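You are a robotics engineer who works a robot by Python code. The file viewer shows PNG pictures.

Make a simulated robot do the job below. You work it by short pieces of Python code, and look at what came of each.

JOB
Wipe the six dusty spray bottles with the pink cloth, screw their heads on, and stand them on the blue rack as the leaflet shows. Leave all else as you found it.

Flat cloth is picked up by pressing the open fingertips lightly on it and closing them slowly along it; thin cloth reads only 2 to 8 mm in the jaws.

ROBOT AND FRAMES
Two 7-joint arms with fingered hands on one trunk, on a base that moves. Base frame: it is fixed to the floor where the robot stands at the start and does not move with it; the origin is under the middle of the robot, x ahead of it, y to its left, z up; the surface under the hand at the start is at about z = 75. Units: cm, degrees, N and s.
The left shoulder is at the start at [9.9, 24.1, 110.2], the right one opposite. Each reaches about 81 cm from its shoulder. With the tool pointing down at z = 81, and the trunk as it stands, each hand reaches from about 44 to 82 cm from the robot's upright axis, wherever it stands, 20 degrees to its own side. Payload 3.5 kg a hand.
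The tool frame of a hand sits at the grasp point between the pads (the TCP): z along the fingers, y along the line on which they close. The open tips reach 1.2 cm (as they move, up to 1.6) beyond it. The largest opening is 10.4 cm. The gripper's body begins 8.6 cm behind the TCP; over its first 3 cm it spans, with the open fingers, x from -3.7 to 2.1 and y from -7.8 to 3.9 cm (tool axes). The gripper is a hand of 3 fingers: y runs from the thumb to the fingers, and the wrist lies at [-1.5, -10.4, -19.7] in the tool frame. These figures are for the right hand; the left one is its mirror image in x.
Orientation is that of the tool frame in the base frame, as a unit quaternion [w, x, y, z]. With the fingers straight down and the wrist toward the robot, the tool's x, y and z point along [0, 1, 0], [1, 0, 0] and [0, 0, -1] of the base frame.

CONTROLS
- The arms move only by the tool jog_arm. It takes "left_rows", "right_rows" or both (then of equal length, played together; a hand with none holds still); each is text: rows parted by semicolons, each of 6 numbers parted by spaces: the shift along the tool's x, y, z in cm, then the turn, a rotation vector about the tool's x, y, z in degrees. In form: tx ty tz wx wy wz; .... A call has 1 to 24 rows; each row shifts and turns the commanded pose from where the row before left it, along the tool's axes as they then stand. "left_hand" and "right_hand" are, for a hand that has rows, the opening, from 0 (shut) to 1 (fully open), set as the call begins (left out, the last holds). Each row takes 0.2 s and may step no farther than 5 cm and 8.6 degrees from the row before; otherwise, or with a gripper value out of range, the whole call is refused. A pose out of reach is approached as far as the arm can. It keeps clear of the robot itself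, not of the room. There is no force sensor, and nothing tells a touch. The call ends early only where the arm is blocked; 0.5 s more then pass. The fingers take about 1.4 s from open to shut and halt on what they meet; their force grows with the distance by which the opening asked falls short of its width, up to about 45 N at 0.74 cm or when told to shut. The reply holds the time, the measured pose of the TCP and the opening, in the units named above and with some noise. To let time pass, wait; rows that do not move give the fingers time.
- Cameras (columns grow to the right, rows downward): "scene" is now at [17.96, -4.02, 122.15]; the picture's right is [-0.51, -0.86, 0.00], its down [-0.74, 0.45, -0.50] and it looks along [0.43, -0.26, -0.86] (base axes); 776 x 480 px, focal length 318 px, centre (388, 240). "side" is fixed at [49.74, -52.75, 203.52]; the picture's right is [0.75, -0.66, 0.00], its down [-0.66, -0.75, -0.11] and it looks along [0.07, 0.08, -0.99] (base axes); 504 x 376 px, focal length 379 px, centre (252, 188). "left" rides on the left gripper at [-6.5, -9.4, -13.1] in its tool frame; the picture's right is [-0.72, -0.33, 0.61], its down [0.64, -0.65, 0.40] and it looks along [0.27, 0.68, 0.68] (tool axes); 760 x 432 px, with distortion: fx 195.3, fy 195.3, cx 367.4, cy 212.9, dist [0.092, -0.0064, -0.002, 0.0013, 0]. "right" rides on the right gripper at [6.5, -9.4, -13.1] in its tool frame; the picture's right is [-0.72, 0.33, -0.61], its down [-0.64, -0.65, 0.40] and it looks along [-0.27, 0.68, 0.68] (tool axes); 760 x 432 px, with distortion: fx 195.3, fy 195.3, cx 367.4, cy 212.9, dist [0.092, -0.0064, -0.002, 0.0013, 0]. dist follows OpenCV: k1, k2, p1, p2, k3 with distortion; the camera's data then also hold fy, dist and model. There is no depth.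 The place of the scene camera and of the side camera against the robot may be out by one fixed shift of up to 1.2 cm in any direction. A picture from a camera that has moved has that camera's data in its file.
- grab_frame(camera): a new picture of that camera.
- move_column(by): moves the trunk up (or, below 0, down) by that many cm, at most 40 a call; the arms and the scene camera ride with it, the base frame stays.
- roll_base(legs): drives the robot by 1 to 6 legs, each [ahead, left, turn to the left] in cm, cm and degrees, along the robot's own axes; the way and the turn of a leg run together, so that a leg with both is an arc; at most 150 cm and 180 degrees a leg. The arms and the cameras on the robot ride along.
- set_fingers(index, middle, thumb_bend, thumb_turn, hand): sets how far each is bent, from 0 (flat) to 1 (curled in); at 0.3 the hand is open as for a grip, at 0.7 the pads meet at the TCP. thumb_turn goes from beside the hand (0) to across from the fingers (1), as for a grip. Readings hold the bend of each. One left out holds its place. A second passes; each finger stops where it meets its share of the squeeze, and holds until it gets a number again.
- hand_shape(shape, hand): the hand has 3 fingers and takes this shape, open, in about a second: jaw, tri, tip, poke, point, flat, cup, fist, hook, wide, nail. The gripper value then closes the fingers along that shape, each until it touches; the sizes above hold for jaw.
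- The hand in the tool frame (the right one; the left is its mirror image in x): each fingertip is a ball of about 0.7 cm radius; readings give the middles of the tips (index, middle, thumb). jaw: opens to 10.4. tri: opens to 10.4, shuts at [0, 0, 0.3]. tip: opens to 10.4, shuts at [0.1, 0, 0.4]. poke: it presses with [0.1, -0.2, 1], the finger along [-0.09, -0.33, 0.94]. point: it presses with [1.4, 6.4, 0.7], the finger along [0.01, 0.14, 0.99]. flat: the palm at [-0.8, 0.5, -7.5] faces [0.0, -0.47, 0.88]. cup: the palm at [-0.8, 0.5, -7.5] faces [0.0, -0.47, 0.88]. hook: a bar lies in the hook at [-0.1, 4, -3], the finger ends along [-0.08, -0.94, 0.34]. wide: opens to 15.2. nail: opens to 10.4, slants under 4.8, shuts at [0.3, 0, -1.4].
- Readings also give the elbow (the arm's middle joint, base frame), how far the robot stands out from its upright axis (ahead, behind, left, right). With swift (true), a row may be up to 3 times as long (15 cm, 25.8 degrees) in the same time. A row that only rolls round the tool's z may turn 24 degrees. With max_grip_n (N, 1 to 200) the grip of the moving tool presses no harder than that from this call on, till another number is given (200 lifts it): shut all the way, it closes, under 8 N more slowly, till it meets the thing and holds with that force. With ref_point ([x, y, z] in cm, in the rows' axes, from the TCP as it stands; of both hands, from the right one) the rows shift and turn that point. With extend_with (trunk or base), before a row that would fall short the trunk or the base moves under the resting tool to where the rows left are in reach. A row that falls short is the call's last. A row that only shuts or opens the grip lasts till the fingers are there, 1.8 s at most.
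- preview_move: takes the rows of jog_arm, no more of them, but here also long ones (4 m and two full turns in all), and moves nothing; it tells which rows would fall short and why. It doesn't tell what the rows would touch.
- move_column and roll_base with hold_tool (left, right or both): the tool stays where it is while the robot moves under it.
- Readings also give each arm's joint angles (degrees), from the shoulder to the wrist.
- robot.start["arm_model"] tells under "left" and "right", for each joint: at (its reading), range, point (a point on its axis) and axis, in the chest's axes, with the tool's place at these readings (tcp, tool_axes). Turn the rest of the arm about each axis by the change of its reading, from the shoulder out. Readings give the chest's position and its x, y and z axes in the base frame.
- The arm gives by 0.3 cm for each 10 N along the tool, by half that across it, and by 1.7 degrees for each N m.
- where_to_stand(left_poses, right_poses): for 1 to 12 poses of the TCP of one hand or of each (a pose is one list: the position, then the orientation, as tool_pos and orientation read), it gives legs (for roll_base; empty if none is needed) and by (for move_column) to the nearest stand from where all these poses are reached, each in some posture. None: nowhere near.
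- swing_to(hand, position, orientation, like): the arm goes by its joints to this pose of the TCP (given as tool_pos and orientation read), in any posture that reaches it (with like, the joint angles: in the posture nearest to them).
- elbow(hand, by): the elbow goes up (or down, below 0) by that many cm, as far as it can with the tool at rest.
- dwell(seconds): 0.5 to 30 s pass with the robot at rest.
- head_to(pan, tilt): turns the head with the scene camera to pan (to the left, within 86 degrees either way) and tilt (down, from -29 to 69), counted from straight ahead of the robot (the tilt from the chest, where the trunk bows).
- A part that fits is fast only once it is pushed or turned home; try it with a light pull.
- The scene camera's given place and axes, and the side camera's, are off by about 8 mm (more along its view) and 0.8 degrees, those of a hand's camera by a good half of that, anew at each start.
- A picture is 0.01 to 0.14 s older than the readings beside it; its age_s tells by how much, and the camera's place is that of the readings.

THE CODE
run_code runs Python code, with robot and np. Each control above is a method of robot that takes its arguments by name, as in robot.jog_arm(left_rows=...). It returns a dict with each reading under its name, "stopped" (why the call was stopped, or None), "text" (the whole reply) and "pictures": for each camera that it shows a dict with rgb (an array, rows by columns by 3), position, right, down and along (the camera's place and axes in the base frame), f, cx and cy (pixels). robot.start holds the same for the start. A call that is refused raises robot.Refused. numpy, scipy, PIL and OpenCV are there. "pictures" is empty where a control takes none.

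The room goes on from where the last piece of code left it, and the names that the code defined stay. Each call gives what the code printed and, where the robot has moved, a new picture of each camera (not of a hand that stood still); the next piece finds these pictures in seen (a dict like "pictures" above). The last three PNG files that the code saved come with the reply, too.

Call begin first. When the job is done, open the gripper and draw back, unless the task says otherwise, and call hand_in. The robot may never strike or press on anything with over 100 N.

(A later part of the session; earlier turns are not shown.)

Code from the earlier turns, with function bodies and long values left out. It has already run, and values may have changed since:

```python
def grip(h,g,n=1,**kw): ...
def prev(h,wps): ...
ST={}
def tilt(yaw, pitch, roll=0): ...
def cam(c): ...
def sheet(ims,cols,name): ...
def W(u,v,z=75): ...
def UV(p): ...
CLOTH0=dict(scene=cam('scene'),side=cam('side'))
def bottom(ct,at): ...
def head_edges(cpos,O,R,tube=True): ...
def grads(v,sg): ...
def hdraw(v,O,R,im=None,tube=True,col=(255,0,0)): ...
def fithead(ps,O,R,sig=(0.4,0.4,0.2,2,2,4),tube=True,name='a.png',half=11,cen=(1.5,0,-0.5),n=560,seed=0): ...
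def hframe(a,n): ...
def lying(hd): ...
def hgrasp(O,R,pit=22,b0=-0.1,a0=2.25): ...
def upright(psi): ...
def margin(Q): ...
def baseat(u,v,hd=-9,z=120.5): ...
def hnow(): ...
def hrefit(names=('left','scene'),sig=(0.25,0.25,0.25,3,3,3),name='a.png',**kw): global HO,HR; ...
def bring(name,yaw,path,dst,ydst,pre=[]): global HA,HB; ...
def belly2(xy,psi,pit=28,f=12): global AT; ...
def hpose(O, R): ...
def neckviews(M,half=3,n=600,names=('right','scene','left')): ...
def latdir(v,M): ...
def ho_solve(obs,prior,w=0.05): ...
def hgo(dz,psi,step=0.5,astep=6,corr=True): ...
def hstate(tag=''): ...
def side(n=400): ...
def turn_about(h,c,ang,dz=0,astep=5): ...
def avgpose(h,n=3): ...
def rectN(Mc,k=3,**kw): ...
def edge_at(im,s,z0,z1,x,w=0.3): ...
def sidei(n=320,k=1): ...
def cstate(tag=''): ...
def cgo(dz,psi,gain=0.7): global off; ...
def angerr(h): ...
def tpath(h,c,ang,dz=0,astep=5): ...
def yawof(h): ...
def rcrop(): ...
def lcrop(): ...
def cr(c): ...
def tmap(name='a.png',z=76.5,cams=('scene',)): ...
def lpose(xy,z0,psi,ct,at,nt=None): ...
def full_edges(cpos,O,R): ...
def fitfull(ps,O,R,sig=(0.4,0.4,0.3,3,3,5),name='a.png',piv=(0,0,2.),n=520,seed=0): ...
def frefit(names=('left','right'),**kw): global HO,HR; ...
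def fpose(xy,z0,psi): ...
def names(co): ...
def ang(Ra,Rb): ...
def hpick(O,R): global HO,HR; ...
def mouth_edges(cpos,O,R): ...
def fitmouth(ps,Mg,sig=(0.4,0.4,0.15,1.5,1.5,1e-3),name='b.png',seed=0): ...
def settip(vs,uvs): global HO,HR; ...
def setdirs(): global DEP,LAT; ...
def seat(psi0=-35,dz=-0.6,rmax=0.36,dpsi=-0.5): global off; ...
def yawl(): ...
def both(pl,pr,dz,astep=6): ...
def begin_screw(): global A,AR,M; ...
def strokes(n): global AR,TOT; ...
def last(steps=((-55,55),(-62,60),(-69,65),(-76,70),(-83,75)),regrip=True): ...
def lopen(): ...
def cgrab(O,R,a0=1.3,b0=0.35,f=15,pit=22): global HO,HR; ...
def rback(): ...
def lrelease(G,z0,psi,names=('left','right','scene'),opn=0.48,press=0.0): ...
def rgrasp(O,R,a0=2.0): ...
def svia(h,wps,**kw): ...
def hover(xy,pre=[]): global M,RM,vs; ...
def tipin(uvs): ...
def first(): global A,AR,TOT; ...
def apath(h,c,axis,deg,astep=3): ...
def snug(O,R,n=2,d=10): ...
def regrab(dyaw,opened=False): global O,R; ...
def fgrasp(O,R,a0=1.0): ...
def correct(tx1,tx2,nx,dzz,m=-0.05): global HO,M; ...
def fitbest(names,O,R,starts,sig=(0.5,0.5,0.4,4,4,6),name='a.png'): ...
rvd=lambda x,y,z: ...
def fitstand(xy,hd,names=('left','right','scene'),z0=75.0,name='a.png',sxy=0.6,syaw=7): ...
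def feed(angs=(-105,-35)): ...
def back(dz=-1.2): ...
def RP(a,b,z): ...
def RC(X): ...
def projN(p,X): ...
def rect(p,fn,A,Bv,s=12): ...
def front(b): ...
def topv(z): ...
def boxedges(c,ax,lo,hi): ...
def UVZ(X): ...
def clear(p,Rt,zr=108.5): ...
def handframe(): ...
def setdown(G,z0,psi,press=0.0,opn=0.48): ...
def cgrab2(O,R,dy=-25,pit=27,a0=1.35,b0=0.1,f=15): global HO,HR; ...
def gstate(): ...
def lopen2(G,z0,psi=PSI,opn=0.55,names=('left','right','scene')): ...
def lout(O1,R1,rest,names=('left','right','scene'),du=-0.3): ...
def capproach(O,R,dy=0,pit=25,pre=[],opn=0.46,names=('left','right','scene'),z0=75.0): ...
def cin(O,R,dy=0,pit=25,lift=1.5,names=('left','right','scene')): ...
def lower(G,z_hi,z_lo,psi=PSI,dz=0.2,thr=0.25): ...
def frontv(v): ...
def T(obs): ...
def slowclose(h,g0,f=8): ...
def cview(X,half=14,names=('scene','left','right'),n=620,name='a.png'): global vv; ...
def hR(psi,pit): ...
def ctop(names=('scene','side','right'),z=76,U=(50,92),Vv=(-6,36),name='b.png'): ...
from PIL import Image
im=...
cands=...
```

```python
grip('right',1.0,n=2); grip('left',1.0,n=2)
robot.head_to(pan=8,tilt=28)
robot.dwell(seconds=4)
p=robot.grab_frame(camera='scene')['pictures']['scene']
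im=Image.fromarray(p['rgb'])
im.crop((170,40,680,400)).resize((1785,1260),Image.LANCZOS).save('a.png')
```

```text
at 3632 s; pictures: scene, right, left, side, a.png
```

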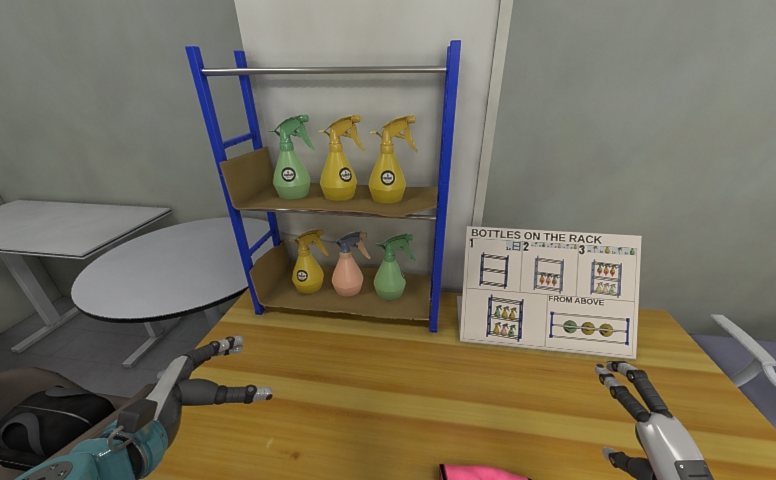

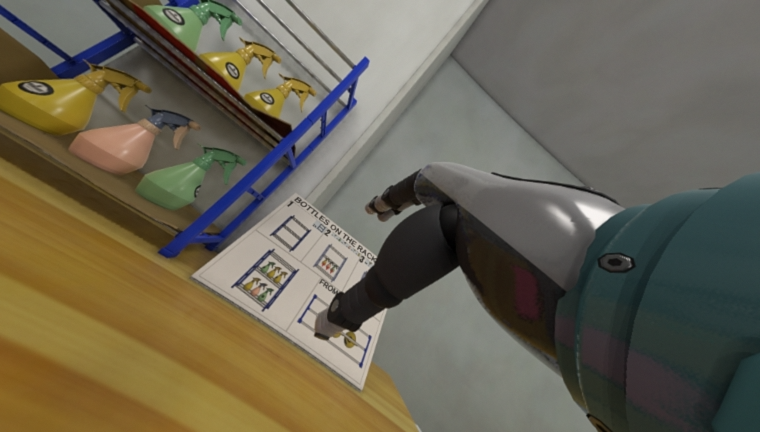

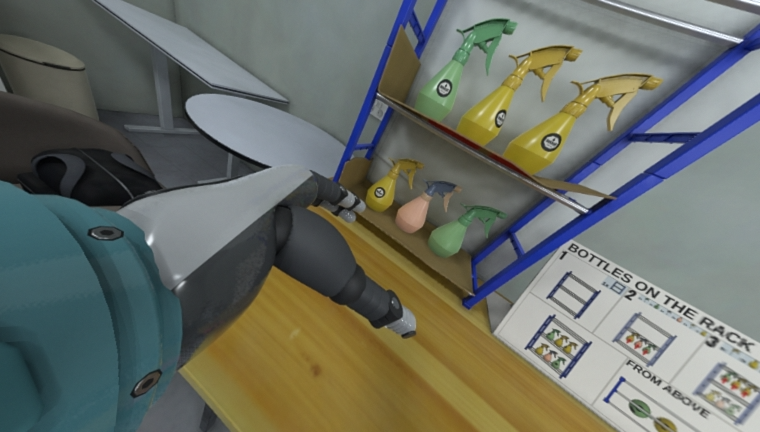

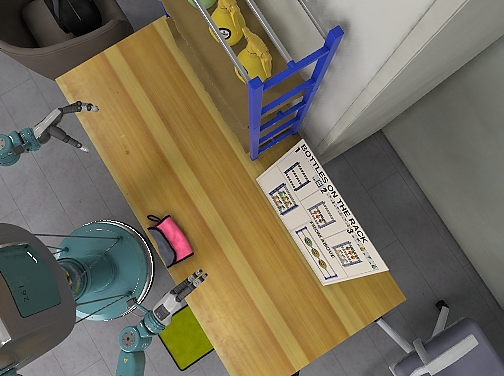

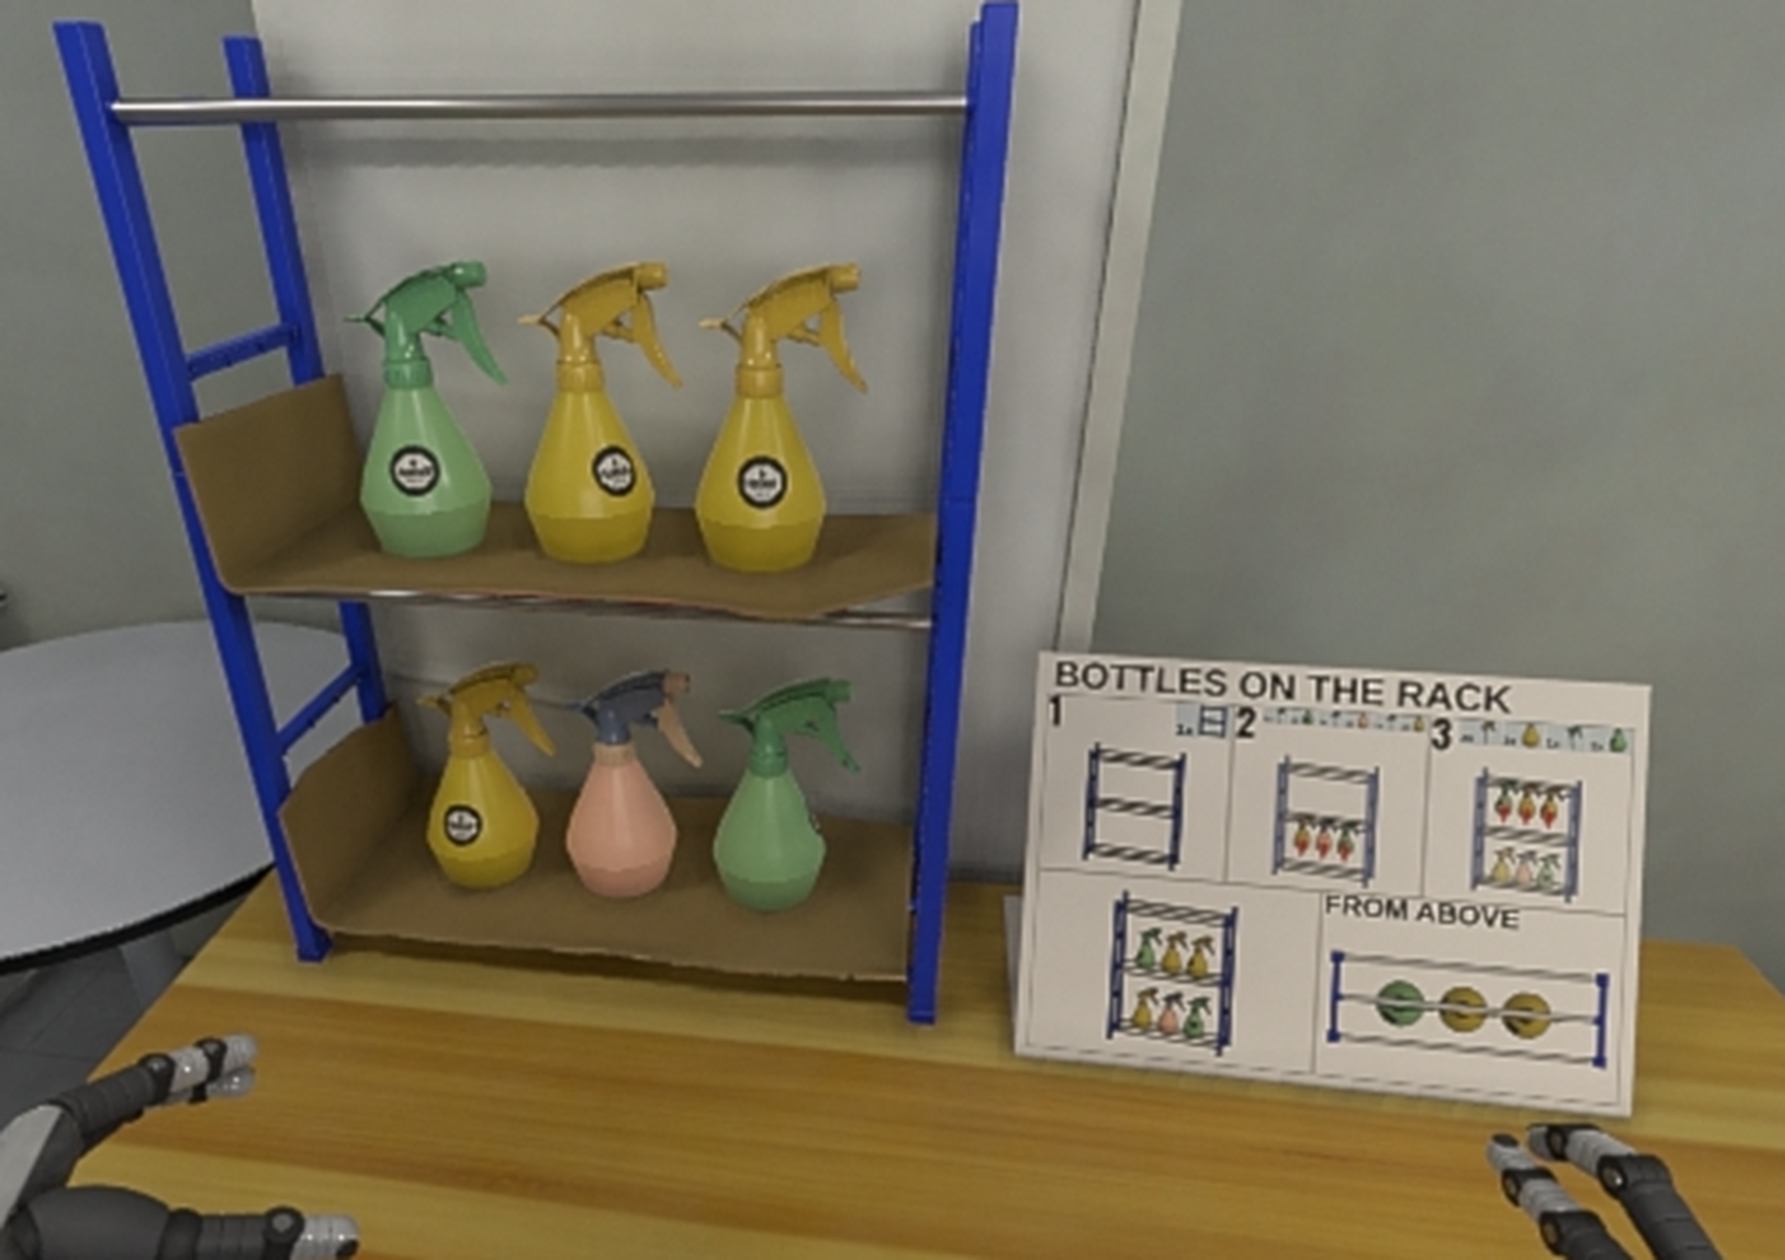

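Request:
hand_in()

```text
Handed in.
```

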